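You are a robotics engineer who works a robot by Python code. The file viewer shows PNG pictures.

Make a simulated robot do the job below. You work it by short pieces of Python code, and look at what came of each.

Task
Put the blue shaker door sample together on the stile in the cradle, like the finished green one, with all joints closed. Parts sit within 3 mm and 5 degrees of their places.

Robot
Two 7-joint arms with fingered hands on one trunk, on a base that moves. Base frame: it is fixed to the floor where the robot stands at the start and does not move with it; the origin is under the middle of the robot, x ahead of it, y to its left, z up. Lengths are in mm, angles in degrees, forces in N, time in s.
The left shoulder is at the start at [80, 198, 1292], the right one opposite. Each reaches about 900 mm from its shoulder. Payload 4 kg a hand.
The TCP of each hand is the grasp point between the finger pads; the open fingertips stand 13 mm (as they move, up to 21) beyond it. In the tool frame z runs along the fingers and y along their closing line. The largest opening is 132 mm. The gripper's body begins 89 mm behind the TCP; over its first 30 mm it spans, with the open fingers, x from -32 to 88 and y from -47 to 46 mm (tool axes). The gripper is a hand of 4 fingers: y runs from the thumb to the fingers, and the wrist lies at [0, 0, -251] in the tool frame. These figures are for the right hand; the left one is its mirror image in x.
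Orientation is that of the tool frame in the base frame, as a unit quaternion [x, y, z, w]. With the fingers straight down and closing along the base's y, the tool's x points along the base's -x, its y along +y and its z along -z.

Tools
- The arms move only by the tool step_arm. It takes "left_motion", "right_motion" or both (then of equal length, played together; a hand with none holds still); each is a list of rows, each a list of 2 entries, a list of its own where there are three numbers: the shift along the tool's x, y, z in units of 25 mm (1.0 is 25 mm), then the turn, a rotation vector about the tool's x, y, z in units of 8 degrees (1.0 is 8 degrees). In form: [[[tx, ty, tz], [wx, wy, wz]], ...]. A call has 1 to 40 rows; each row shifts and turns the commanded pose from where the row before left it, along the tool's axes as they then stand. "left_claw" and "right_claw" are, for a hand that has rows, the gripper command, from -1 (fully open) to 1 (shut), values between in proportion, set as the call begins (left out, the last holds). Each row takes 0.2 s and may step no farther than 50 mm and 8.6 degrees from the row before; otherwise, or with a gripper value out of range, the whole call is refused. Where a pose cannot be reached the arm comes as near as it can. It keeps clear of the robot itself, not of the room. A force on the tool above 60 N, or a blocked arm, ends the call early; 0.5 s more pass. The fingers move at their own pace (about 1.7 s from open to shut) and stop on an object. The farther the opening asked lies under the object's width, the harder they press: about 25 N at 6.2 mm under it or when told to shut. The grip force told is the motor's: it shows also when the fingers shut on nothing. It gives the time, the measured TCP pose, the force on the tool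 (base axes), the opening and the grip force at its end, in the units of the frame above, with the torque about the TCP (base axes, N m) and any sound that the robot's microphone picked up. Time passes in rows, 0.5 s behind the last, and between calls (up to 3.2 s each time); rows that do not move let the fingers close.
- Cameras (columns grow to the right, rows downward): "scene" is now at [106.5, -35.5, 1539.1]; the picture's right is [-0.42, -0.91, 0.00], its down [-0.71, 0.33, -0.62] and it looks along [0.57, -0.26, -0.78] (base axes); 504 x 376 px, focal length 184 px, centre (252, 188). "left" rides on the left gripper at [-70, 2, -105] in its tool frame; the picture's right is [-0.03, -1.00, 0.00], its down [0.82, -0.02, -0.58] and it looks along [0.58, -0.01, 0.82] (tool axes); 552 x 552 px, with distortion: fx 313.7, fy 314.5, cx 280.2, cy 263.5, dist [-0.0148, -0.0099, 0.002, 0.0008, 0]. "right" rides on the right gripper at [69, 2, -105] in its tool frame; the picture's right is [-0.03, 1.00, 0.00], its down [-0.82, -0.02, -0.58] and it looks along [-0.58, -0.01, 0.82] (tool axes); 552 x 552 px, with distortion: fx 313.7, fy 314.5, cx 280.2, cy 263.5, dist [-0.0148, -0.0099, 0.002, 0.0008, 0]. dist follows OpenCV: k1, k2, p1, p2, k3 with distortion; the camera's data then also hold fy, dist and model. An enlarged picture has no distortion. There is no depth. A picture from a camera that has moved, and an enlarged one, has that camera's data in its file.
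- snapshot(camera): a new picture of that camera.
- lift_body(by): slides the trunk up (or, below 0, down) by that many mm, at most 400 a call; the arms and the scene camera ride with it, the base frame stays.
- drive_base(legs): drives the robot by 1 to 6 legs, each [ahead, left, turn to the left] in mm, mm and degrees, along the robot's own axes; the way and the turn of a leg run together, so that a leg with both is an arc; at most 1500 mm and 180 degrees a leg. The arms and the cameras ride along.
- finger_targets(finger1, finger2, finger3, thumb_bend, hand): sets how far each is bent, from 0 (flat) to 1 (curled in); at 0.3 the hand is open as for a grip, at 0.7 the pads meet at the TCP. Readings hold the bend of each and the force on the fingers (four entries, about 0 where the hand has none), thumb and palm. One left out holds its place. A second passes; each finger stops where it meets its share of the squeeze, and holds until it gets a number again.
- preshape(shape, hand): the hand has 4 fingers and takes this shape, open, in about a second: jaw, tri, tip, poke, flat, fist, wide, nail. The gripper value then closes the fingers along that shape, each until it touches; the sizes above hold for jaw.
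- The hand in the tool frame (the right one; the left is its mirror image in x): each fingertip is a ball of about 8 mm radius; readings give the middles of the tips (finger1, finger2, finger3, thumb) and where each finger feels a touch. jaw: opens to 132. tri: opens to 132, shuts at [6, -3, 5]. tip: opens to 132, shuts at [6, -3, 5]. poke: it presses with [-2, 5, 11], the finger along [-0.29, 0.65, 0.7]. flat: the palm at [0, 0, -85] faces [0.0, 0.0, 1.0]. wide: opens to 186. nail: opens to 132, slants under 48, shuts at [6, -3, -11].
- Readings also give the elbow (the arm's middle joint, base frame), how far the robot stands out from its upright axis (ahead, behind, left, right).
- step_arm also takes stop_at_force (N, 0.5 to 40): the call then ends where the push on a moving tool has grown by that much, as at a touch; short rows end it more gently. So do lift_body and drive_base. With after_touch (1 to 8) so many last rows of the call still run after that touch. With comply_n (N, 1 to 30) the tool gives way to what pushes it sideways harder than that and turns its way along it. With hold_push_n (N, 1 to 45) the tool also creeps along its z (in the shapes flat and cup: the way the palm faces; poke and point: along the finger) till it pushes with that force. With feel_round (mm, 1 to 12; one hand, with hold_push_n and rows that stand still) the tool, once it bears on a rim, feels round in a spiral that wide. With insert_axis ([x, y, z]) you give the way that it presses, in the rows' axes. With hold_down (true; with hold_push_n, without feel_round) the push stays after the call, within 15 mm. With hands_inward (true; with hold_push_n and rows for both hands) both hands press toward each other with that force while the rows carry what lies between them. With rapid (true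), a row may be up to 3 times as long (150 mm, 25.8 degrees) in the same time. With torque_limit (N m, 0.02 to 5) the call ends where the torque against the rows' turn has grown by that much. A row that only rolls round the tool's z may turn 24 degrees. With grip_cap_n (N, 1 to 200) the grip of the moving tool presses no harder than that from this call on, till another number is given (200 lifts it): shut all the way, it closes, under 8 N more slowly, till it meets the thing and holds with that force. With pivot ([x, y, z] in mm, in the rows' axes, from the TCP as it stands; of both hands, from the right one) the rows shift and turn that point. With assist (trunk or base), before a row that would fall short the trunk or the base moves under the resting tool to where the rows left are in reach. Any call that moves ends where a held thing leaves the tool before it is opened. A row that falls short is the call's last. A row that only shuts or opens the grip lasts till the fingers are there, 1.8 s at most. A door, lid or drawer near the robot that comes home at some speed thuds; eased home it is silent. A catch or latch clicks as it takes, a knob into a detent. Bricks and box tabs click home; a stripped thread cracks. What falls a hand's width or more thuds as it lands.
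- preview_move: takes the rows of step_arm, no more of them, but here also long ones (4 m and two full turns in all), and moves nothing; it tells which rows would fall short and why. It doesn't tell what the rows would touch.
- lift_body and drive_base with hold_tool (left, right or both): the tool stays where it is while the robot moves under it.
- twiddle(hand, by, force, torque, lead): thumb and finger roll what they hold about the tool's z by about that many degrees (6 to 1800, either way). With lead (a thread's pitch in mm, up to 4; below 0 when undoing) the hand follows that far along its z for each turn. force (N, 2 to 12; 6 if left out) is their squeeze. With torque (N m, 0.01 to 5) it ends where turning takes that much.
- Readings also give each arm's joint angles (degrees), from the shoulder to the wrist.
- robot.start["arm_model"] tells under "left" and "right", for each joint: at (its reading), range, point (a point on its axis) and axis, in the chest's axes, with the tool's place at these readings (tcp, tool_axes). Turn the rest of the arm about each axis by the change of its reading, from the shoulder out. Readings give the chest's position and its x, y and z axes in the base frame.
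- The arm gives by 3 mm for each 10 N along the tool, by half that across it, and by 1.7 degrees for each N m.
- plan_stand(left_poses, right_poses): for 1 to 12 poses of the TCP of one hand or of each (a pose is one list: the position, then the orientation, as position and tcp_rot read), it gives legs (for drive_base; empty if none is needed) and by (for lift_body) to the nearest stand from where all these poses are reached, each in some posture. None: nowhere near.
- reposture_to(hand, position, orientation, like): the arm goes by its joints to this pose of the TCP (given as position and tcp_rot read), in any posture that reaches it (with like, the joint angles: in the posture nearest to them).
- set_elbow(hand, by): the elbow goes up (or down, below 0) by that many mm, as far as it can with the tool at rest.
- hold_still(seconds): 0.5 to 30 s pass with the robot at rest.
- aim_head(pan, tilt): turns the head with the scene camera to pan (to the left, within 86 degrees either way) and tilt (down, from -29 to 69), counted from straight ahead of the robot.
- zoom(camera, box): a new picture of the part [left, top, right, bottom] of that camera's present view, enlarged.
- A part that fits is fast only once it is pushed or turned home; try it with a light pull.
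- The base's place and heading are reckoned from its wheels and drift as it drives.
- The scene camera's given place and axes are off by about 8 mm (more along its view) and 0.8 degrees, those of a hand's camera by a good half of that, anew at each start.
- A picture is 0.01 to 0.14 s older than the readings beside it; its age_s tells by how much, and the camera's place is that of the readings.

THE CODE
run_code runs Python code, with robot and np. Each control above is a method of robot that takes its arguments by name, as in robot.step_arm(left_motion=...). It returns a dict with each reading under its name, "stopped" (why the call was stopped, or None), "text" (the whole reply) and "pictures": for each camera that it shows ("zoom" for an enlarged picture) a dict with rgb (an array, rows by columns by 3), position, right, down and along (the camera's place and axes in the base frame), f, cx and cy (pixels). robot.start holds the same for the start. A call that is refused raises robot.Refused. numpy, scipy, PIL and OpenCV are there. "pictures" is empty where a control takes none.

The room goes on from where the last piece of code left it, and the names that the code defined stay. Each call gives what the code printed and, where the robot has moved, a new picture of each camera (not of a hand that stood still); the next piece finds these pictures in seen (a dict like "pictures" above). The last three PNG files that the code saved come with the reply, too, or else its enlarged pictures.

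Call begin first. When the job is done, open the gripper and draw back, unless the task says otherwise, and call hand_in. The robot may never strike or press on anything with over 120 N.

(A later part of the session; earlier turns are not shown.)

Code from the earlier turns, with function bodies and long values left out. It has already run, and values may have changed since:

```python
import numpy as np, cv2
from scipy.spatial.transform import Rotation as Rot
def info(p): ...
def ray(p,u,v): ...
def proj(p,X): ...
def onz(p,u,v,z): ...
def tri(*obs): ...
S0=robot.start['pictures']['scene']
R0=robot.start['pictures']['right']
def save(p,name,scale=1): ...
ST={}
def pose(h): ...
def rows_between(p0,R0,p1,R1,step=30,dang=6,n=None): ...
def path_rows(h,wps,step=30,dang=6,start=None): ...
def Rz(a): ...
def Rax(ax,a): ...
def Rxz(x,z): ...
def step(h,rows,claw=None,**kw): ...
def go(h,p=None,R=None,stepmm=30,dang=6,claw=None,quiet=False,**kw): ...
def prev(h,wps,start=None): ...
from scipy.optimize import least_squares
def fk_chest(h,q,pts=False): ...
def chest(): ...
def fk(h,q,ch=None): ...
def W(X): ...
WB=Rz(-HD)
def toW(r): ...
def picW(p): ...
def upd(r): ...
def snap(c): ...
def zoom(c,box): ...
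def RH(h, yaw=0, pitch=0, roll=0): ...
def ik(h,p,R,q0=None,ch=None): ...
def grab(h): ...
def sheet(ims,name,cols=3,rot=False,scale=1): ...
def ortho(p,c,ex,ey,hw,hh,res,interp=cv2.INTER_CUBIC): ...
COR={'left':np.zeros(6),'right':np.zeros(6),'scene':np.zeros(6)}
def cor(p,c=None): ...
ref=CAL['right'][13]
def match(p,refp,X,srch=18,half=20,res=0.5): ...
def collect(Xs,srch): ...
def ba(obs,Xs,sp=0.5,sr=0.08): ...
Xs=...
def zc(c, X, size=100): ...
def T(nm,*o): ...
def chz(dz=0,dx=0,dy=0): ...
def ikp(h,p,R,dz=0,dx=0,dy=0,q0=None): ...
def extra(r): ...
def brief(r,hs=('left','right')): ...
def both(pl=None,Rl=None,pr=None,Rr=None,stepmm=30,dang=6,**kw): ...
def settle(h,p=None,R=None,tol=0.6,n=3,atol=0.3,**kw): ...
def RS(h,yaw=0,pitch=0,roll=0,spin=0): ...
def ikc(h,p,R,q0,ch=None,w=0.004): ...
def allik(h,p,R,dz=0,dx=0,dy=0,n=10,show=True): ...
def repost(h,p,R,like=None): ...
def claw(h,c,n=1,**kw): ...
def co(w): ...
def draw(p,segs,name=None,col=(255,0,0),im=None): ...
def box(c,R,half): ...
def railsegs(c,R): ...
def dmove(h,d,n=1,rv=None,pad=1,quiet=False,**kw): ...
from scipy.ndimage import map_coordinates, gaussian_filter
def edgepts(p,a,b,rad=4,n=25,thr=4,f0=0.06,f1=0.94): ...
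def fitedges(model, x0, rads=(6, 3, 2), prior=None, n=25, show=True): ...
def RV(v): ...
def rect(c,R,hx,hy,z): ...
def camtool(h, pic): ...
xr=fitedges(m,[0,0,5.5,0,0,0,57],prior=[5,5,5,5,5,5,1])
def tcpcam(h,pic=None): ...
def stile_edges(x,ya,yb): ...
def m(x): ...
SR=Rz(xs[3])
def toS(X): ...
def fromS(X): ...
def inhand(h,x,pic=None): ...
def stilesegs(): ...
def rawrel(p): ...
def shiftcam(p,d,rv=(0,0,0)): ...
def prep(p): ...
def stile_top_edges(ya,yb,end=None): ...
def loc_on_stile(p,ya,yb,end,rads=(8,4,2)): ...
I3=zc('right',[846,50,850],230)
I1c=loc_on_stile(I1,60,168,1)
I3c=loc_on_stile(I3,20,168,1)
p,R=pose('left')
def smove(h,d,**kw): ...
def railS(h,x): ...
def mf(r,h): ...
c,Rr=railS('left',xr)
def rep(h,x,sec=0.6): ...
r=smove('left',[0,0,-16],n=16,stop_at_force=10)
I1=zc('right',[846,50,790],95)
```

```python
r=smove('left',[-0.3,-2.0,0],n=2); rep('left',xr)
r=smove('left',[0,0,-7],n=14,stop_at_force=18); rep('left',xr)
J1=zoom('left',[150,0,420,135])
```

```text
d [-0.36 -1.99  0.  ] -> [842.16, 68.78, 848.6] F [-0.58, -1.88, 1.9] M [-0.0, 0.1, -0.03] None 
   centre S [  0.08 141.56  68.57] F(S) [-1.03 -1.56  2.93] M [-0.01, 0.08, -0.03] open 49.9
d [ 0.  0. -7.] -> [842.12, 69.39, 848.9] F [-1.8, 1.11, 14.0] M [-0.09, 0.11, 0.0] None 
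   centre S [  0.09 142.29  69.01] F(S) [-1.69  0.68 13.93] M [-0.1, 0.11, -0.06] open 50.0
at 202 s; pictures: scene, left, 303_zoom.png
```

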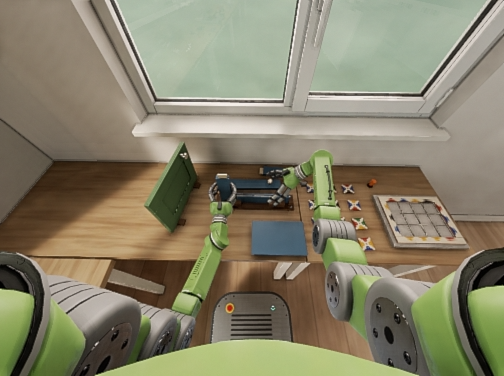

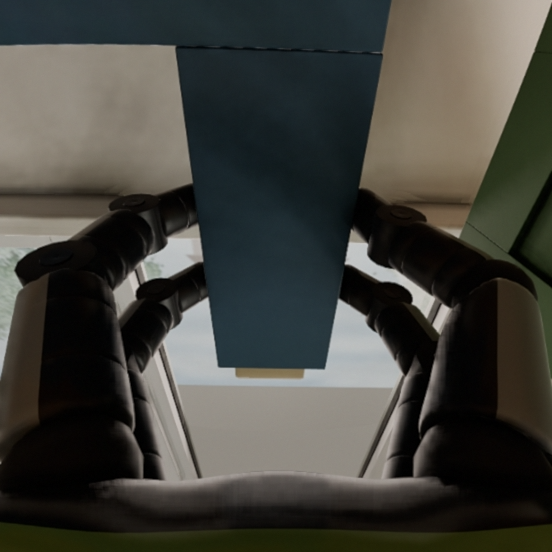

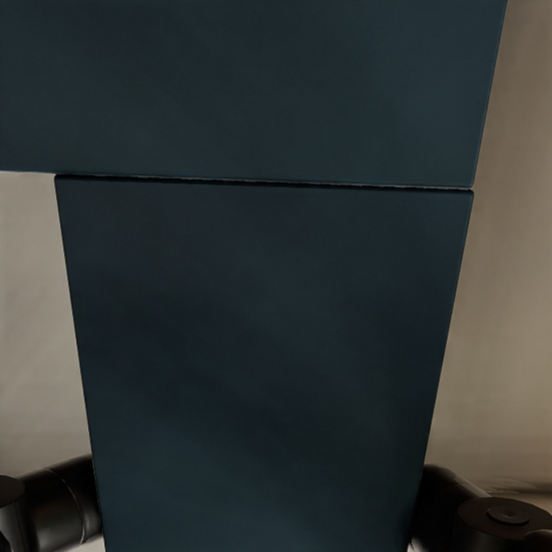

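```python
r=smove('left',[0.3,0,5],n=4); rep('left',xr)
claw('left',co(85)); 
r=smove('left',[-45,0,0],n=6,stop_at_force=5)
r=smove('left',[-50,0,25],n=4)
r=upd(robot.hold_still(seconds=0.5))
I3=zc('right',[846,50,850],230); J2=cor(snap('left'))
I3c=loc_on_stile(I3,20,100,0)
RAILV=SR@np.array([[0,0,1],[0,-1,0],[1,0,0.]])
sheet([draw(I3c,railsegs(fromS([0,141.3,70]),RAILV)),draw(J2,railsegs(fromS([0,141.3,70]),RAILV)+stilesegs())],'a.png',2,rot=True,scale=1.5)
```

```text
d [ 0.3  -0.01  5.  ] -> [842.05, 69.68, 849.2] F [-0.51, -1.76, 7.4] M [-0.05, 0.05, 0.03] None 
   centre S [  0.21 142.64  69.28] F(S) [-0.87 -1.78  6.35] M [-0.05, 0.1, 0.02] open 50.1
left claw -0.29 open 82.0 grip 0.1 tips [[-18.1, 49.4, 4.5], [18.4, 50.3, 5.1], [17.5, -50.3, 5.3], [-19.0, -50.2, 4.4]] ff [0.0, 0.0, 0.1, 0.0, 0.1, 0.1] None 
d [-44.98   1.31   0.  ] -> [798.22, 71.24, 846.2] F [0.05, -0.19, -0.2] M [-0.0, 0.01, 0.0] None 
d [-49.98   1.45  25.  ] -> [747.07, 71.58, 869.0] F [0.69, -0.76, -0.6] M [0.0, 0.0, 0.03] None 
fit [-0.21  0.   -0.16  0.    0.01 -0.16] med res px 0.24 n [25, 25, 20, 25]
at 210 s; pictures: scene, left, a.png
```

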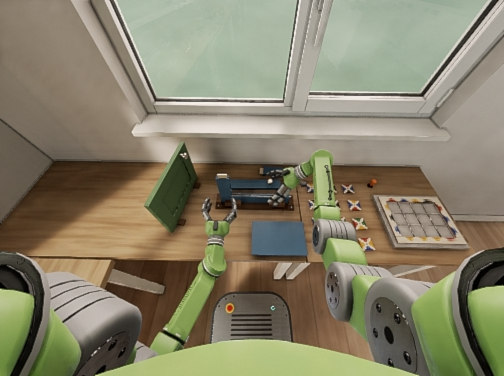

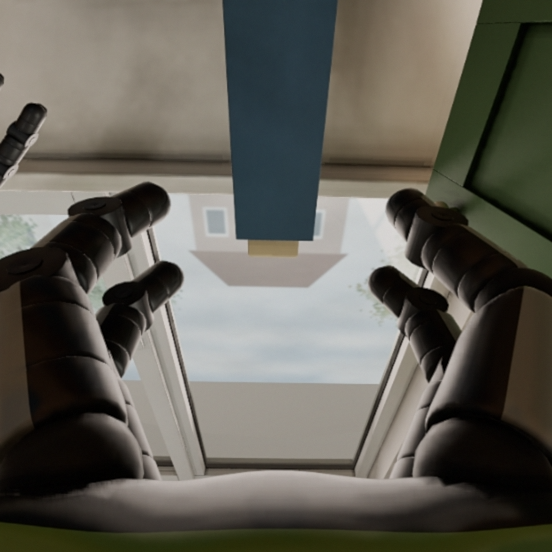

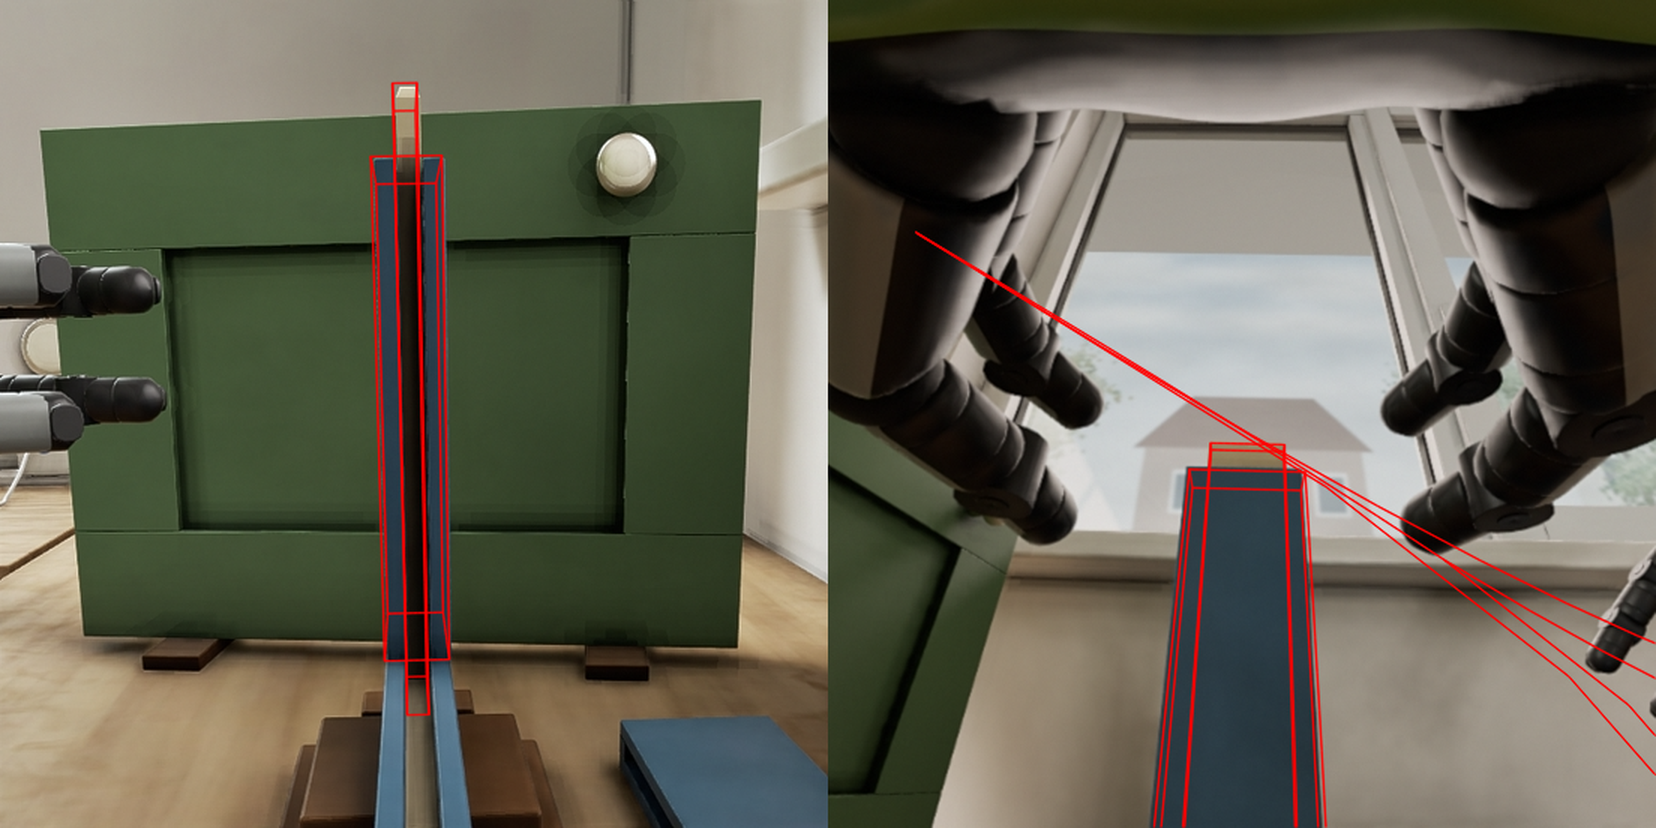

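```python
go('right',[760,-200,900],RH('right',80,30)); go('right',[660,-120,900],RH('right',0,10))
r=prev('left',[([690,110,900],RH('left',0,45))])
r=upd(robot.aim_head(pan=-15,tilt=62))
Z1=zoom('scene',[230,130,370,235]); Z2=zoom('scene',[170,210,310,315]); Z0=snap('scene')
print(proj(Z1,Xs))
```

```text
t=211.0 stopped=None
 right: p=[760.05, -199.81, 898.2] x=[-0.153, -0.852, -0.501] z=[0.085, 0.494, -0.865] F=[-0.01, -0.41, -0.7] M=[-0.0, 0.01, 0.0] open=132.1 grip=0.1 q=[9.9, -7.1, 49.2, 70.0, 86.0, -140.1, -114.4] elbow=[448.54, -273.04, 1034.5]
  chest [250.64, -53.99, 1302.8] 
t=214.9 stopped=None
 right: p=[661.36, -120.07, 900.8] x=[-0.985, -0.001, -0.175] z=[0.175, -0.002, -0.985] F=[-0.12, 0.07, -0.5] M=[0.0, 0.0, 0.01] open=132.1 grip=0.1 q=[-24.6, -36.5, 71.1, 80.8, 45.8, -134.7, -17.1] elbow=[350.78, -239.84, 1050.5]
  chest [250.41, -53.01, 1301.7] 
every row is in reach
left fingertips at the last pose, as now bent (base frame): [[677.0, -99.0, 884.0], [702.0, -104.0, 909.0], [725.0, -7.0, 909.0], [699.0, -1.0, 883.0]]
[[386.47 235.69]
 [315.69 249.66]
 [248.96 262.55]
 [356.08 174.81]
 [292.88 185.85]
 [224.25 202.36]
 [330.51 119.17]
 [264.38 133.64]
 [202.71 147.27]
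 [302.8   69.02]
 [243.64  79.45]
 [182.59  91.41]]
at 216 s; pictures: scene, right, left, 319_zoom.png, 320_zoom.png
```

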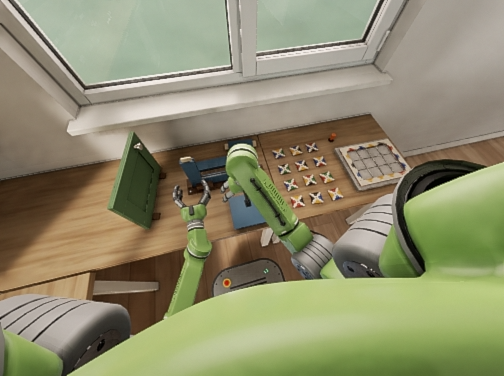

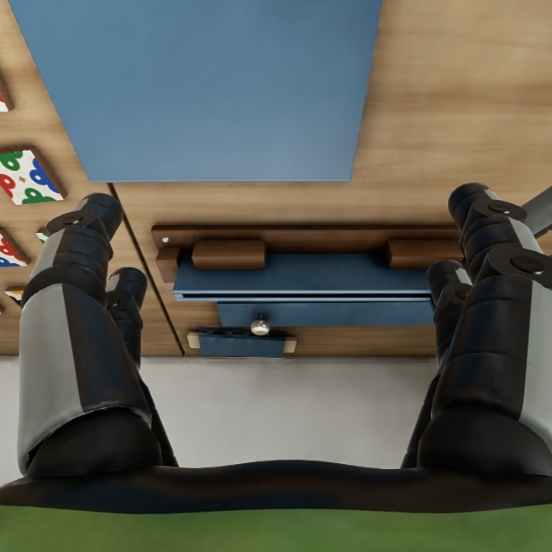

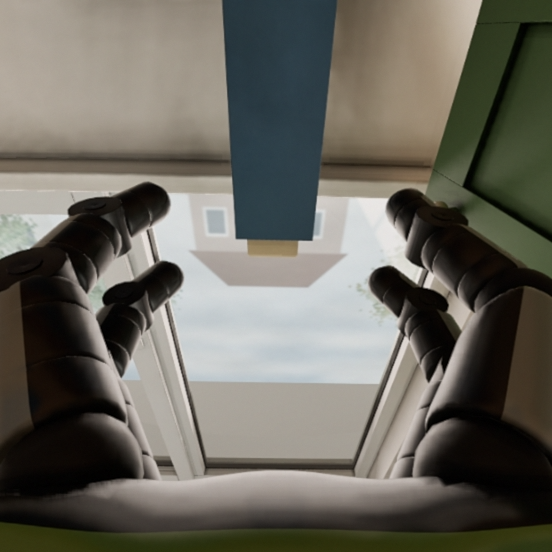

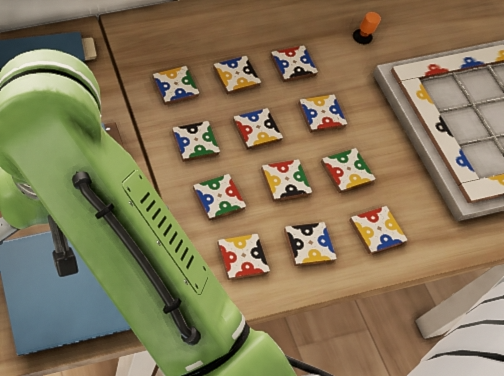

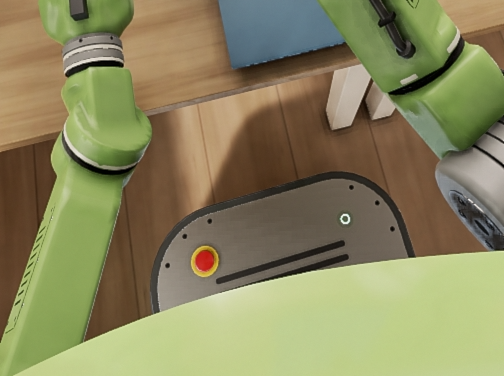

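```python
REF=cor(ref)
def tileobs(p,srch=20,thr=0.75):
    o=[]
    for j,X in enumerate(Xs):
        m=match(p,REF,X,srch)
        if m and m[1]>thr: o.append((j,m[0]))
    return o
o=tileobs(cor(Z1)); print(len(o))
s=least_squares(lambda c:np.r_[(proj(cor(Z1,c),Xs[[j for j,_ in o]])-np.array([u for _,u in o])).ravel()/0.2,c/np.array([8,8,12,.8,.8,.8])],np.zeros(6))
COR['scene']=s.x; print(s.x,np.abs(s.fun[:-6]).max()*.2)
Z2c=cor(Z2)
print('leg foot',onz(Z2c,331,130,0),onz(Z2c,350,126,0),onz(Z2c,372,120,0))
print('base front',onz(Z2c,210,203,280),onz(Z2c,330,171,280),'sides',onz(Z2c,151,290,280),onz(Z2c,412,245,280))
Z0c=cor(Z0); print('left leg',onz(Z0c,158,283,0),onz(Z0c,158,290,0),'left desk corner',onz(Z0c,95,272,709.5),onz(Z0c,90,310,709.5))
R0w=picW(R0); R0w['cam']='right'; R0c=cor(R0w); S0w=picW(S0); S0w['cam']='scene'; S0c=cor(S0w)
print(onz(R0c,265,115,0),onz(R0c,250,113,0))
# leg's left edge as the crossing of two view planes
def plane(p,a,b):
    o,d1=ray(p,*a); _,d2=ray(p,*b); n=np.cross(d1,d2); return n,n@o
n1,c1=plane(R0c,(265,115),(250,188)); n2,c2=plane(Z2c,(326,112),(334,72))
for z in(0,150,300,500): print(z,np.linalg.solve([n1,n2,[0,0,1]],[c1,c2,z]))
print(ST['robot x, y, heading'],WB@np.r_[ST['robot x, y, heading'][:2],0])
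```

```text
12
[ 0.15 -0.21 -4.77 -0.44  0.23  0.11] 0.07250730406460093
leg foot [ 584.17 -225.49    0.  ] [ 581.21 -269.51    0.  ] [ 580.65 -321.75    0.  ]
base front [477.81  43.85 280.  ] [ 472.85 -175.02  280.  ] sides [372.78 166.22 280.  ] [ 321.29 -276.17  280.  ]
left leg [535.55 594.37   0.  ] [488.94 596.07   0.  ] left desk corner [556.95 534.77 709.5 ] [422.6  538.01 709.5 ]
[ 577.46 -223.2     0.  ] [ 581.1  -269.74    0.  ]
0 [ 623.69 -225.1     0.  ]
150 [ 624.06 -224.72  150.  ]
300 [ 624.42 -224.34  300.  ]
500 [ 624.91 -223.83  500.  ]
[226.5, -109.2, -13.1] [245.55 -54.16   0.  ]
at 216 s; pictures: none, as the robot has not moved
```

```python
go('right',[670,-240,920],RH('right',0,10))
wl=[([700,110,900],RH('left',0,50)),([640,150,910],RH('left',0,15)),([570,330,910],RH('left',35,5)),([430,490,930],RH('left',75,10))]
r=prev('left',wl)
if 'every row' in r['text']:
    r=step('left',path_rows('left',wl,25,5)); brief(r,('left',)); print(r['stands out'])
r=upd(robot.aim_head(pan=0,tilt=58))
```

```text
t=217.5 stopped=None
 right: p=[669.56, -240.83, 919.6] x=[-0.985, -0.003, -0.174] z=[0.174, 0.003, -0.985] F=[0.73, 0.38, -0.2] M=[-0.03, -0.02, 0.0] open=132.1 grip=0.0 q=[-2.2, -40.0, 72.6, 86.6, 53.9, -140.3, -34.1] elbow=[341.28, -250.92, 1047.7]
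  chest [251.37, -53.61, 1300.5] 
every row is in reach
left fingertips at the last pose, as now bent (base frame): [[567.0, 339.0, 922.0], [584.0, 370.0, 928.0], [496.0, 418.0, 928.0], [479.0, 386.0, 922.0]]
t=223.0 stopped=stopped in row 26 (left hand): the arm was blocked (arm near the robot's body); the commanded pose is now the measured one
 left: p=[570.77, 325.74, 909.6] x=[0.824, 0.56, 0.089] z=[0.076, 0.046, -0.996] F=[-0.75, 0.13, 0.8] M=[-0.02, 0.03, 0.0] open=82.1 grip=0.0 q=[37.8, -41.0, 66.7, 93.6, 64.0, -151.7, -29.8] elbow=[328.22, 140.78, 1042.0]
  chest [251.06, -53.58, 1303.3] 
[452.0, 275.0, 454.0, 275.0]
at 224 s; pictures: scene, right, left
```

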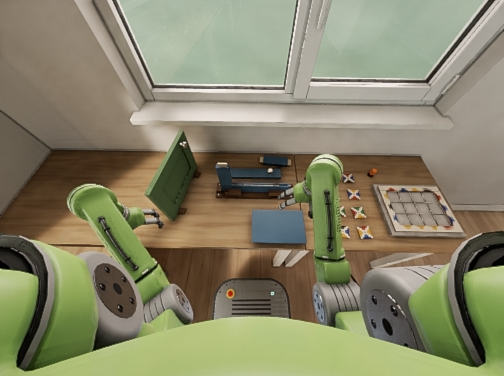

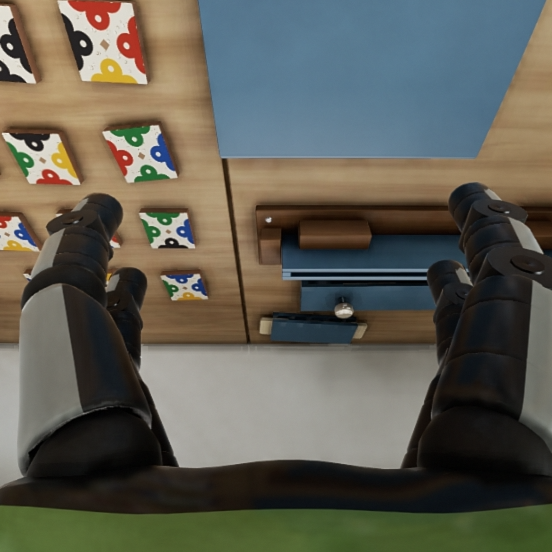

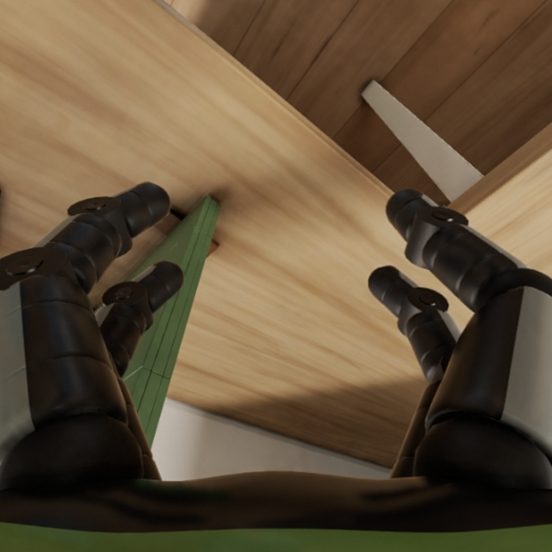

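```python
wl=[([570,450,905],RH('left',50,0)),([450,570,920],RH('left',75,0))]
r=prev('left',wl)
if 'every row' in r['text']:
    r=step('left',path_rows('left',wl,20,5)); brief(r,('left',)); print(r['stands out'])
```

```text
every row is in reach
left fingertips at the last pose, as now bent (base frame): [[604.0, 411.0, 915.0], [621.0, 443.0, 915.0], [533.0, 490.0, 914.0], [516.0, 457.0, 914.0]]
t=228.0 stopped=None
 left: p=[450.51, 568.9, 920.1] x=[0.259, 0.966, -0.002] z=[-0.001, -0.001, -1.0] F=[-0.19, -0.05, 0.5] M=[0.0, -0.01, 0.02] open=82.1 grip=0.0 q=[74.5, -6.4, 65.8, 52.4, 58.4, -145.8, -30.9] elbow=[368.77, 286.11, 1093.5]
  chest [249.87, -51.6, 1313.0] 
[452.0, 275.0, 679.0, 275.0]
at 228 s; pictures: scene, left
```

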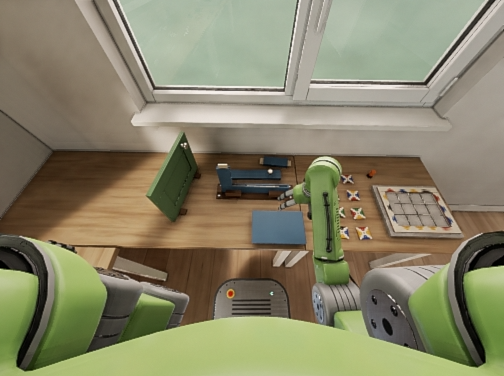

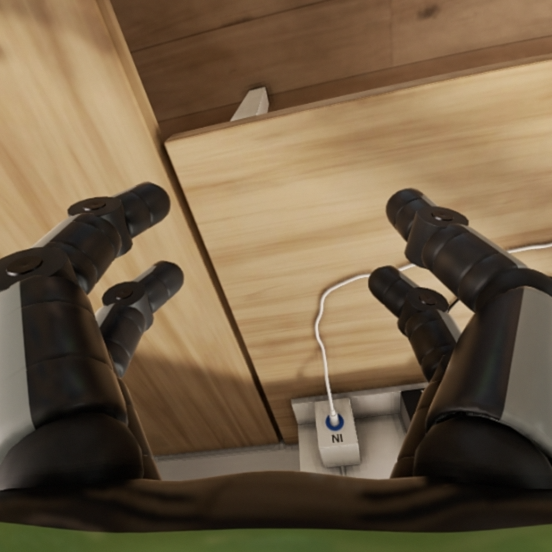

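```python
WO=np.zeros(3)
def toW(r):
    o={}
    for k,v in r.items():
        if k.endswith('_position') or k.endswith('_elbow') or k=='chest position': o[k]=(WB@np.array(v,float)+WO).round(2).tolist()
        elif k in('left_force','right_force','left_moment','right_moment'): o[k]=(WB@np.array(v,float)).round(2).tolist()
        elif k.endswith('_tcp_rot'): o[k]=Rot.from_matrix(WB@Rot.from_quat(v).as_matrix()).as_quat().tolist()
        elif k=='chest axes': o[k]=(np.array(v)@WB.T).tolist()
        elif k=='pictures': o[k]={c:picW(p) for c,p in v.items()}
        else: o[k]=v
    return o
def picW(p):
    q=dict(p)
    for k in('position','right','down','along'): q[k]=WB@np.array(p[k],float)
    q['position']=q['position']+WO
    return q
def repost(h,p,R,like=None):
    kw=dict(hand=h,position=(WB.T@(np.array(p,float)-WO)).tolist(),orientation=Rot.from_matrix(WB.T@R).as_quat().tolist())
    if like is not None: kw['like']=[float(x) for x in like]
    r=upd(robot.reposture_to(**kw)); brief(r,(h,)); return r
def reloc(pics,apply=True):
    global WB,WO
    c0=Xs.mean(0)
    def tf(p,x):
        q=dict(p); Q=Rz(x[2])
        for k in('right','down','along'): q[k]=Q@p[k]
        q['position']=c0+Q@(p['position']-c0)+np.array([x[0],x[1],x[3]]); return q
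    x=np.zeros(4)
    for srch in(22,6):
        O=[(p,tileobs(tf(p,x),srch,0.8)) for p in pics]; O=[(p,o) for p,o in O if o]
        s=least_squares(lambda x:np.concatenate([(proj(tf(p,x),Xs[[j for j,_ in o]])-np.array([u for _,u in o])).ravel()*500/p['f'] for p,o in O]+[[x[3]*2]]),x,loss='soft_l1'); x=s.x
    print('reloc',x,[len(o) for _,o in O],'rms',np.sqrt(np.mean(s.fun**2)))
    if apply:
        Q=Rz(x[2]); WB=Q@WB; WO=c0+Q@(WO-c0)+np.array([x[0],x[1],0]); upd(robot.hold_still(seconds=0.5))
    return x
r=upd(robot.drive_base(legs=[[0,95,0]])); brief(r,('right',))
if not r['stopped']:
    r=upd(robot.drive_base(legs=[[130,0,0]])); brief(r)
```

```text
t=229.8 stopped=None
 right: p=[671.59, -141.19, 920.3] x=[-0.985, 0.001, -0.175] z=[0.175, -0.006, -0.985] F=[0.94, -0.08, -0.8] M=[0.0, -0.01, -0.02] open=132.1 grip=0.1 q=[-2.3, -38.2, 68.5, 88.0, 52.4, -138.5, -35.3] elbow=[341.69, -154.85, 1053.7]
  chest [250.49, 47.5, 1313.8] 
t=231.7 stopped=None
 left: p=[586.05, 664.95, 919.1] x=[0.261, 0.965, -0.002] z=[-0.001, -0.001, -1.0] F=[-0.17, 0.27, -0.3] M=[0.04, 0.02, 0.01] open=82.1 grip=0.2 q=[74.5, -6.4, 65.8, 52.4, 58.4, -145.8, -30.9] elbow=[504.65, 376.39, 1092.4]
 right: p=[805.41, -144.8, 919.4] x=[-0.985, 0.003, -0.175] z=[0.175, -0.002, -0.985] F=[0.54, 0.74, 0.1] M=[0.01, 0.0, 0.0] open=132.1 grip=0.1 q=[-2.3, -38.2, 68.5, 88.0, 52.4, -138.5, -35.3] elbow=[472.88, -155.18, 1055.1]
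  chest [384.83, 44.32, 1313.2]
at 232 s; pictures: scene, right, left
```

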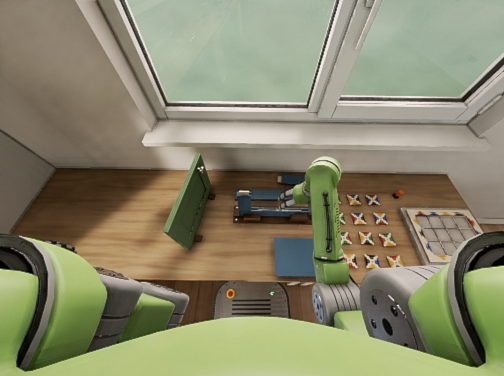

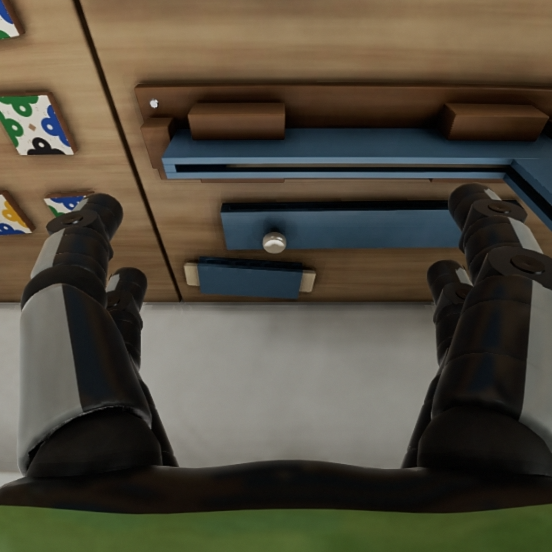

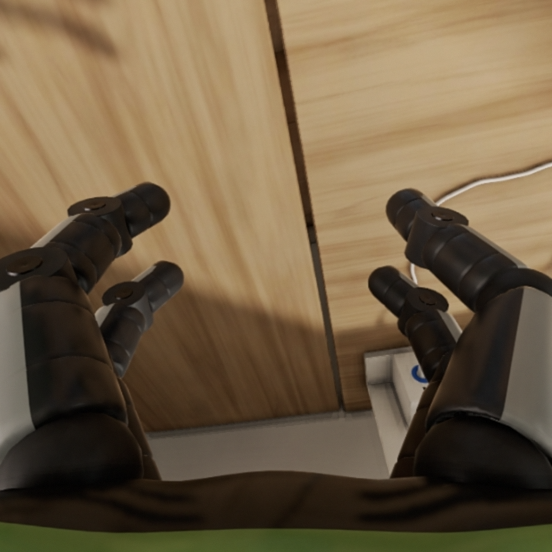

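```python
go('right',[790,-330,890],RH('right',-30,-5)); upd(robot.hold_still(seconds=0.5)); p1=cor(snap('right'))
go('right',[780,-480,880],RH('right',20,-10)); upd(robot.hold_still(seconds=0.5)); p2=cor(snap('right'))
go('right',[780,-580,880],RH('right',80,0)); upd(robot.hold_still(seconds=0.5)); p3=cor(snap('right'))
for p in(p1,p2,p3): reloc([p],False)
reloc([p1,p2,p3])
KS=np.array([951.2,-48.4,719]); KY=-0.92
wp=[([900,-250,850],RH('right',89,0)),([951,-128,800],RH('right',89,0)),([951,-128,725],RH('right',89,0))]
prev('right',wp)
```

```text
t=233.6 stopped=None
 right: p=[788.53, -331.59, 891.1] x=[-0.86, 0.502, 0.09] z=[-0.075, 0.05, -0.996] F=[0.32, 0.38, 0.2] M=[0.04, 0.02, -0.01] open=132.1 grip=0.1 q=[28.3, -21.9, 74.0, 55.5, 60.6, -148.0, -28.1] elbow=[542.97, -200.88, 1085.1]
  chest [384.38, 43.6, 1312.8] 
t=236.3 stopped=None
 right: p=[780.76, -481.71, 879.4] x=[-0.923, -0.342, 0.175] z=[-0.166, -0.056, -0.984] F=[-0.31, 0.03, 0.5] M=[-0.0, 0.01, 0.0] open=132.1 grip=0.0 q=[40.5, 6.7, 45.3, 55.0, 49.2, -145.9, -96.0] elbow=[592.17, -270.32, 1073.7]
  chest [384.73, 42.55, 1315.6] 
t=239.6 stopped=None
 right: p=[778.96, -580.16, 879.9] x=[-0.176, -0.984, 0.003] z=[0.0, -0.003, -1.0] F=[-0.11, -0.85, 0.3] M=[-0.03, -0.01, -0.02] open=132.1 grip=0.1 q=[52.8, 26.7, 23.0, 56.8, 50.4, -135.2, -172.7] elbow=[597.98, -335.33, 1082.4]
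  chest [383.78, 43.97, 1311.4] 
reloc [ 0.49 -1.54  0.09  0.11] [6] rms 0.12469184463692584
reloc [-1.31 -0.62  0.16 -0.18] [8] rms 0.15641027561598217
reloc [-0.45 -1.17  0.17  0.02] [10] rms 0.07401189521660802
reloc [-0.64 -0.96  0.13 -0.01] [6, 8, 10] rms 0.9186310145860409
every row is in reach
right fingertips at the last pose, as now bent (base frame): [[822.0, -340.0, 721.0], [831.0, -306.0, 721.0], [974.0, -342.0, 721.0], [965.0, -377.0, 721.0]]
at 241 s; pictures: scene, right
```

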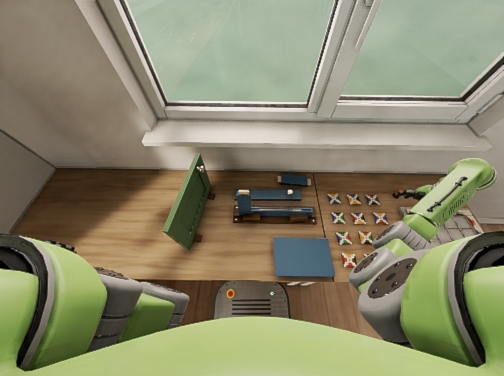

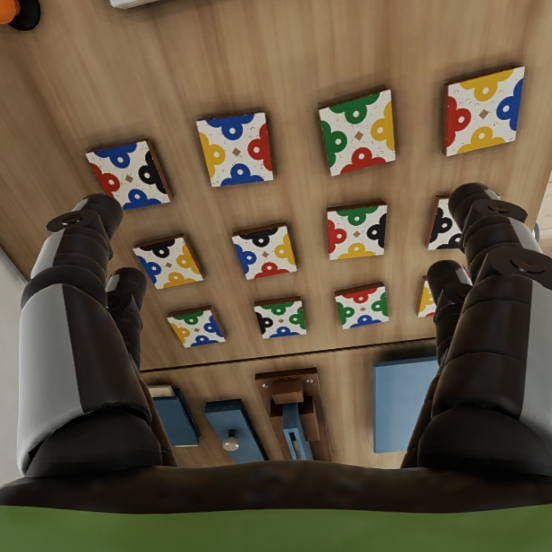

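```python
claw('right',co(73))
RK=RH('right',89.07,0)
r=step('right',path_rows('right',[([880,-300,860],RH('right',80,0)),([950.2,-115,800],RK)],20,5)); brief(r,('right',))
r=go('right',[950.2,-115,765],RK,stepmm=10); upd(robot.hold_still(seconds=0.5))
K1=cor(snap('right')); prep(K1)
# knob stile frame: x along its length (toward the left), y across its width, z through its thickness
def m(x):
    R=Rz(90+x[2]); c=np.array([x[0],x[1],719]); P=lambda a,b:c+R@np.array([a,b,9.3])
    return [(K1,P(-90,28.3),P(165,28.3)),(K1,P(-90,-28.3),P(165,-28.3)),(K1,P(169.8,-28),P(169.8,28))]
xk=fitedges(m,[951.3,-48.6,-0.93],prior=[3,1.5,1])
draw(K1,box([xk[0],xk[1],719],Rz(90+xk[2]),(170,28.3,9.3))[:4],'a.png'); print(tcpcam('right',K1)[0],pose('right')[0])
```

```text
right claw -0.11 open 73.1 grip 0.1 tips [[18.1, 43.2, 5.3], [-18.2, 43.5, 4.9], [-18.4, -43.2, 4.7], [18.2, -45.4, 6.2]] ff [0.0, 0.0, 0.1, 0.0, 0.0, 0.1] None 
t=248.2 stopped=None
 right: p=[949.08, -113.49, 801.1] x=[-0.017, -1.0, -0.0] z=[0.0, 0.0, -1.0] F=[0.21, -0.46, -0.5] M=[-0.0, -0.03, -0.01] open=74.0 grip=0.0 q=[-5.2, 14.9, 27.2, 56.1, 41.6, -121.2, -132.5] elbow=[640.05, -138.97, 1044.6]
  chest [382.78, 43.25, 1308.0] 
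t=249.4 stopped=None
 right: p=[950.54, -114.88, 765.6] x=[-0.017, -1.0, -0.001] z=[-0.002, 0.001, -1.0] F=[-0.65, 0.15, -0.4] M=[-0.01, -0.01, 0.03] open=74.0 grip=0.1 q=[-5.0, 17.8, 21.6, 52.9, 36.9, -112.6, -137.4] elbow=[640.7, -140.87, 1044.0]
  chest [382.9, 43.17, 1308.0] 
fit [949.73 -47.14  -0.91] med res px 0.26 n [25, 25, 25]
[ 950.14 -114.57  764.33] [ 950.45 -114.91  765.7 ]
at 250 s; pictures: scene, right, a.png
```

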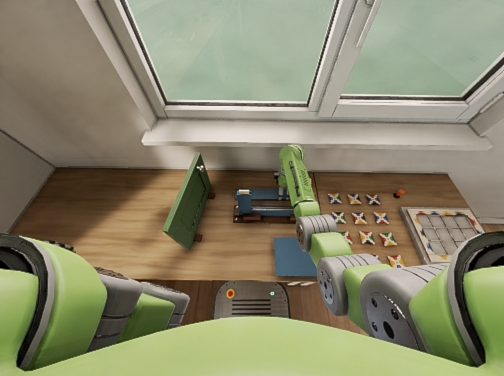

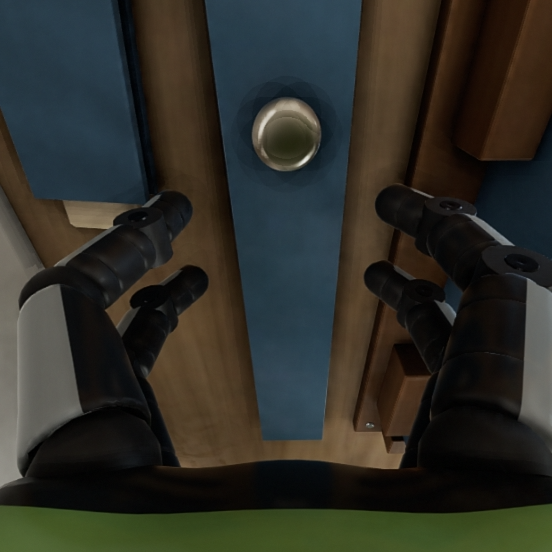

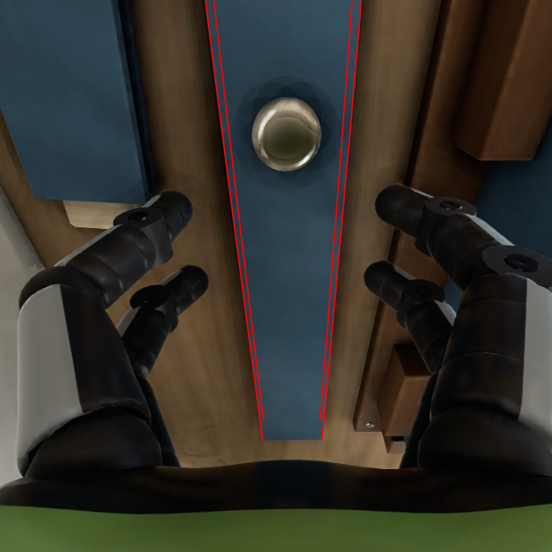

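```python
r=dmove('right',[-1.4,0,-30],n=12,stop_at_force=4)
if not r['stopped']:
    r=dmove('right',[0,0,-14],n=14,stop_at_force=4)
r=upd(robot.hold_still(seconds=0.5)); brief(r,('right',)); print(r['right_finger forces'],tcpcam('right')[0])
```

```text
d [ -1.4   0.  -30. ] -> [950.47, -114.59, 732.6] F [-0.5, 0.81, 0.3] M [-0.0, 0.02, 0.02] None 
d [  0   0 -14] -> [951.16, -113.6, 724.6] F [-1.04, 0.06, 1.7] M [0.01, 0.04, -0.01] stopped in row 14 (right hand): the force on the tool changed by as much as was asked; the commanded pose now lies on the row's line, as far along as the tool got 
t=256.6 stopped=None
 right: p=[951.07, -113.63, 724.6] x=[-0.017, -1.0, -0.001] z=[-0.002, 0.001, -1.0] F=[0.0, 0.41, 0.7] M=[-0.01, 0.05, -0.05] open=74.3 grip=0.0 q=[-5.0, 21.4, 15.5, 48.2, 32.0, -102.6, -142.3] elbow=[649.36, -140.96, 1041.0]
  chest [382.56, 43.3, 1308.0] 
[0.7, 0.7, 0.5, 0.0, 0.0, 0.1] [ 950.02 -114.54  723.22]
at 257 s; pictures: scene, right
```

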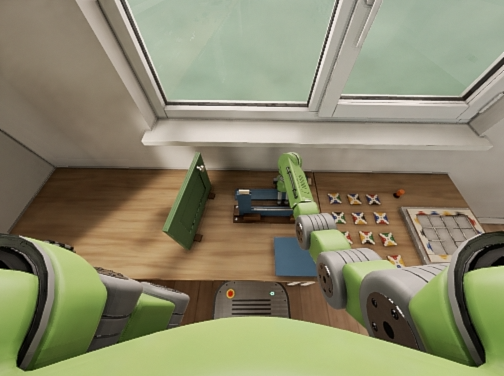

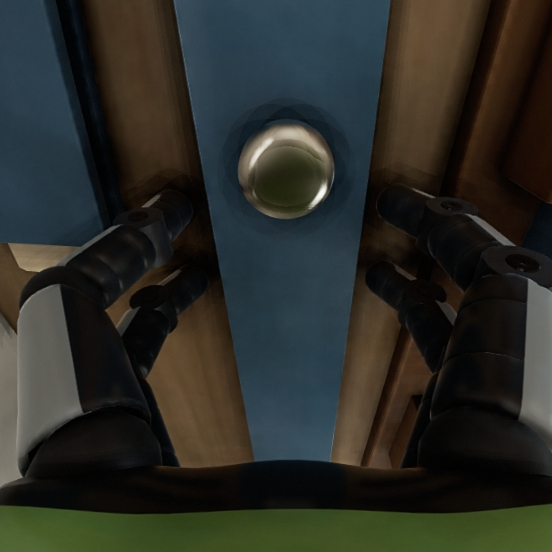

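```python
r=dmove('right',[-0.5,0,0.7],n=1); r=claw('right',1.0)
r=dmove('right',[0,0,20],n=6); r=upd(robot.hold_still(seconds=1)); print(mf(r,'right'),r['right_moment'],r['right_opening'],r['right_finger forces'])
K2=camtool('right',prep(cor(snap('right'))))
def ks_model(pic):
    def m(x):
        R=RV(x[3:6]); c=x[:3]; P=lambda a,b:c+R@np.array([a,b,-9.3])
        return [(pic,P(-70,28.3),P(150,28.3)),(pic,P(-70,-28.3),P(150,-28.3))]
    return m
wp=[([950,-115,835],RK),([950,-260,835],RK),([700,-240,835],RK),([625,-100,820],RK),([615,88,790],RK),([615,88,725],RK)]
prev('right',wp)
```

```text
d [-0.5  0.   0.7] -> [949.81, -115.26, 724.6] F [-0.99, 0.69, 0.7] M [-0.01, -0.02, 0.02] None 
right claw 1.0 open 48.5 grip 25.1 tips [[18.0, 31.7, 5.2], [-18.5, 31.3, 5.7], [-18.1, -31.7, 5.2], [17.8, -30.8, 3.8]] ff [26.4, 25.9, 24.6, 0.0, 25.3, 0.0] None 
d [ 0  0 20] -> [949.37, -115.57, 747.3] F [0.2, 0.46, -2.7] M [-0.18, -0.01, 0.0] None 
[-0.04  0.21 -2.54] [-0.15, -0.02, -0.01] 48.5 [27.5, 26.2, 24.8, 0.1, 25.8, 0.0]
every row is in reach
right fingertips at the last pose, as now bent (base frame): [[586.0, -64.0, 718.0], [595.0, -29.0, 718.0], [656.0, -45.0, 718.0], [647.0, -80.0, 719.0]]
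at 262 s; pictures: scene, right
```

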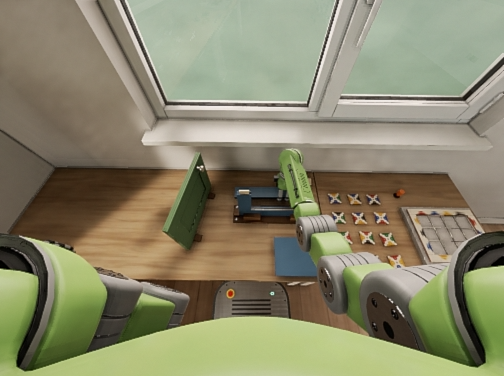

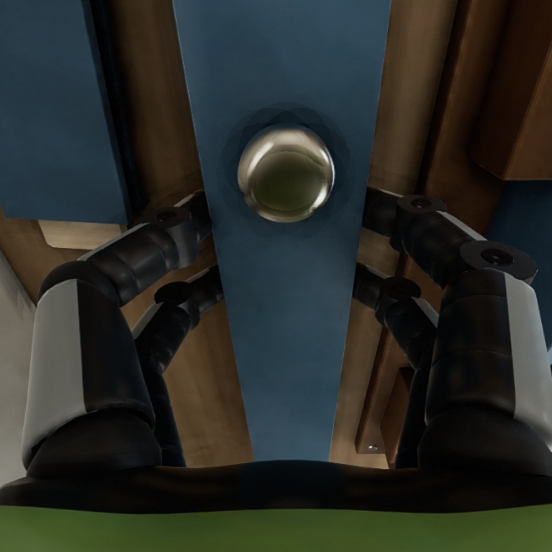

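```python
wp=[([950,-115,835],RK),([945,-260,835],RK),([770,-250,835],RK),([730,-130,830],RK),([625,0,810],RK),([615,80,770],RK)]
r=prev('right',wp)
if 'every row' in r['text']:
    for w in wp:
        r=go('right',*w,stepmm=18)
        if r['stopped']: break
```

```text
every row is in reach
right fingertips at the last pose, as now bent (base frame): [[584.0, -72.0, 763.0], [593.0, -37.0, 763.0], [654.0, -53.0, 763.0], [645.0, -88.0, 764.0]]
t=263.8 stopped=None
 right: p=[949.89, -115.14, 834.1] x=[-0.017, -1.0, 0.001] z=[0.002, -0.001, -1.0] F=[0.13, 0.75, -3.6] M=[-0.12, 0.01, -0.01] open=48.3 grip=25.0 q=[-5.0, 13.0, 33.4, 56.2, 46.0, -128.5, -128.3] elbow=[644.46, -141.11, 1057.0]
  chest [382.9, 43.17, 1307.9] 
t=266.0 stopped=None
 right: p=[945.79, -260.27, 833.9] x=[-0.019, -1.0, -0.004] z=[-0.002, 0.004, -1.0] F=[0.63, 0.36, -2.8] M=[-0.16, -0.01, 0.0] open=48.3 grip=25.1 q=[11.9, 15.1, 31.4, 55.9, 46.1, -128.3, -145.3] elbow=[646.21, -196.62, 1056.7]
  chest [382.76, 42.01, 1307.9] 
t=268.5 stopped=None
 right: p=[769.1, -250.13, 837.1] x=[-0.017, -1.0, 0.001] z=[0.002, -0.001, -1.0] F=[-0.65, 0.15, -2.5] M=[-0.16, 0.0, 0.0] open=48.3 grip=24.9 q=[16.7, -26.5, 49.4, 87.8, 56.5, -143.2, -139.6] elbow=[480.43, -165.89, 1015.7]
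  chest [379.95, 42.16, 1303.3] 
t=271.3 stopped=None
 right: p=[728.61, -129.23, 828.0] x=[-0.017, -1.0, -0.0] z=[0.0, 0.0, -1.0] F=[0.17, 0.14, -1.7] M=[-0.17, 0.02, -0.02] open=48.5 grip=24.8 q=[-6.0, -39.1, 52.7, 94.4, 52.6, -138.0, -120.7] elbow=[429.29, -157.95, 1016.4]
  chest [380.1, 42.4, 1303.3] 
t=273.7 stopped=None
 right: p=[625.64, -0.33, 809.4] x=[-0.017, -1.0, 0.004] z=[0.005, -0.004, -1.0] F=[-0.77, 0.23, -2.7] M=[-0.17, -0.01, -0.03] open=48.5 grip=25.0 q=[-43.6, -49.6, 54.1, 97.9, 45.7, -128.3, -89.8] elbow=[402.12, -211.22, 1029.9]
  chest [379.64, 42.6, 1303.3] 
t=275.4 stopped=None
 right: p=[616.05, 79.43, 769.4] x=[-0.019, -1.0, -0.006] z=[-0.011, 0.006, -1.0] F=[-1.26, 0.52, -2.8] M=[-0.15, 0.01, 0.0] open=48.5 grip=25.1 q=[-56.3, -36.8, 50.5, 84.1, 42.0, -120.9, -81.6] elbow=[446.16, -177.78, 1015.8]
  chest [381.4, 44.26, 1303.5]
at 275 s; pictures: scene, right
```

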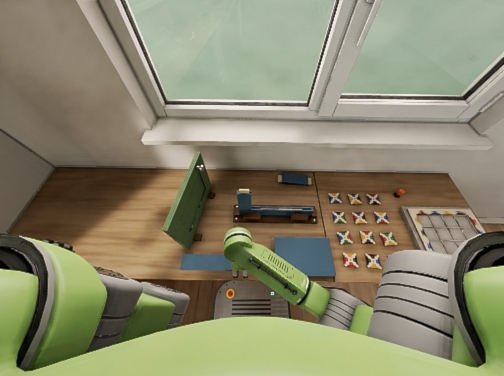

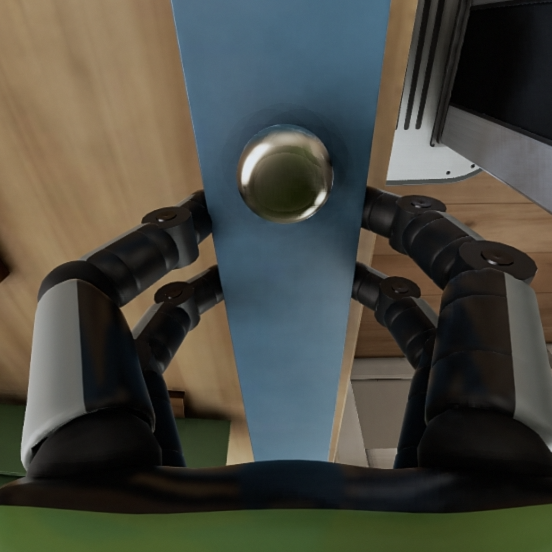

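```python
r=dmove('right',[2,0,-30],n=6,stop_at_force=4)
r=dmove('right',[0,0,-20],n=20,stop_at_force=4)
r=upd(robot.hold_still(seconds=1)); print(mf(r,'right'),r['right_moment'],r['right_position'])
if r['right_position'][2]<727.5:
    claw('right',co(78)); KPARK=pose('right'); r=dmove('right',[0,0,70],n=6)
```

```text
d [  2   0 -30] -> [617.73, 79.73, 742.1] F [-0.97, 0.18, -2.5] M [-0.18, 0.01, 0.02] None 
d [  0   0 -20] -> [617.15, 80.0, 724.1] F [-0.43, 0.51, -0.4] M [-0.06, -0.0, 0.01] stopped in row 20 (right hand): the force on the tool changed by as much as was asked; the commanded pose now lies on the row's line, as far along as the tool got 
[-0.22 -0.17 -1.35] [-0.05, -0.02, 0.01] [617.22, 80.12, 724.1]
right claw -0.18 open 80.8 grip 0.0 tips [[17.6, 46.5, 5.6], [-18.1, 47.7, 4.6], [-17.9, -53.3, 5.5], [17.5, -46.8, 5.8]] ff [0.1, 0.1, 0.5, 0.0, 0.1, 0.0] None 
d [ 0  0 70] -> [618.23, 78.92, 794.8] F [-0.61, -0.45, -0.1] M [-0.02, 0.04, 0.01] None
at 286 s; pictures: scene, right
```

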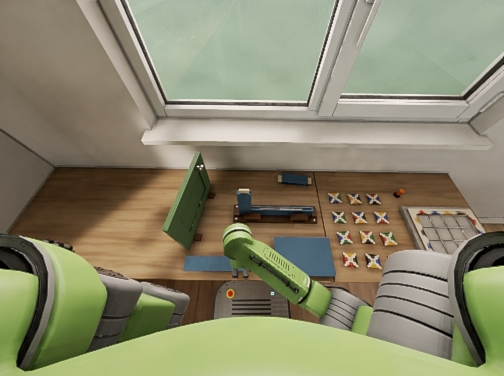

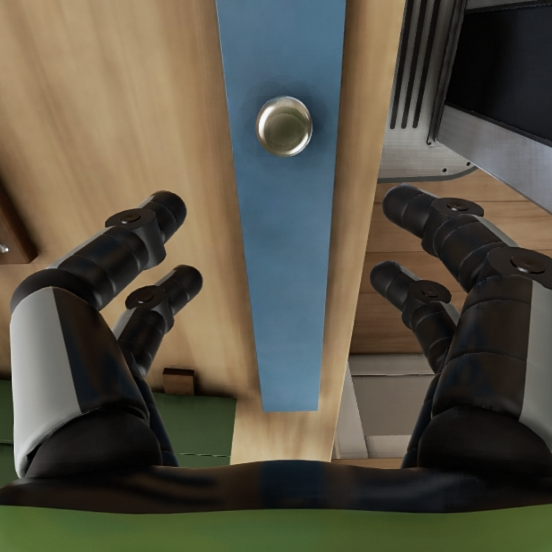

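```python
RD=RH('right',-6.4,25)
wp=[([660,-20,850],RK),([760,-180,860],RH('right',40,0)),([930,-195,860],RH('right',-6.4,15)),([1000,-192,810],RD),([1052,-197.7,775],RD)]
r=prev('right',wp+[([1052,-197.7,748],RD),([975,-189,748],RD)])
if 'every row' in r['text']:
    for w in wp:
        r=go('right',*w,stepmm=18,**({'stop_at_force':6} if w is wp[-1] else {}))
        if r['stopped']: break
upd(robot.hold_still(seconds=0.5)); K3=cor(snap('right'))
draw(K3,railsegs([1042,-196.6,719],Rz(83.6)),'a.png');
```

```text
every row is in reach
right fingertips at the last pose, as now bent (base frame): [[909.0, -357.0, 734.0], [940.0, -368.0, 749.0], [909.0, -457.0, 748.0], [878.0, -445.0, 734.0]]
t=287.6 stopped=None
 right: p=[657.94, -19.34, 850.2] x=[-0.017, -1.0, -0.007] z=[-0.002, 0.007, -1.0] F=[-0.05, -0.22, 0.1] M=[-0.0, 0.02, -0.02] open=78.7 grip=0.1 q=[-34.5, -51.0, 62.4, 96.6, 52.9, -137.9, -92.3] elbow=[408.95, -189.44, 1041.1]
  chest [381.19, 42.15, 1303.6] 
t=290.2 stopped=None
 right: p=[762.61, -179.51, 858.5] x=[-0.764, -0.645, 0.003] z=[0.0, -0.004, -1.0] F=[0.26, -0.25, 0.6] M=[-0.01, 0.03, 0.0] open=78.7 grip=0.0 q=[4.1, -40.5, 68.7, 80.7, 53.6, -139.9, -80.8] elbow=[461.0, -156.85, 1046.6]
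  chest [381.97, 42.33, 1303.3] 
t=292.7 stopped=None
 right: p=[929.53, -194.34, 861.0] x=[-0.96, 0.105, -0.261] z=[0.26, -0.025, -0.965] F=[-0.03, -0.32, 0.7] M=[0.02, -0.01, 0.01] open=78.7 grip=0.1 q=[4.4, -13.9, 58.6, 63.4, 37.2, -113.8, -51.0] elbow=[560.82, -164.99, 1045.3]
  chest [383.01, 42.69, 1302.0] 
t=294.2 stopped=None
 right: p=[999.99, -191.9, 811.1] x=[-0.902, 0.1, -0.421] z=[0.418, -0.051, -0.907] F=[-0.24, 0.15, -0.1] M=[0.03, 0.01, 0.0] open=78.7 grip=0.1 q=[3.0, -3.3, 44.2, 56.7, 23.5, -86.4, -61.5] elbow=[589.51, -162.87, 1035.0]
  chest [382.02, 42.55, 1306.1] 
t=297.2 stopped=None
 right: p=[1050.28, -199.73, 775.8] x=[-0.902, 0.1, -0.421] z=[0.418, -0.051, -0.907] F=[0.32, -0.03, -0.1] M=[-0.03, 0.0, 0.01] open=78.7 grip=0.1 q=[3.5, 12.8, 32.3, 43.3, 19.4, -74.7, -66.0] elbow=[641.34, -170.23, 1048.2]
  chest [382.33, 42.52, 1306.1]
at 298 s; pictures: scene, right, a.png
```

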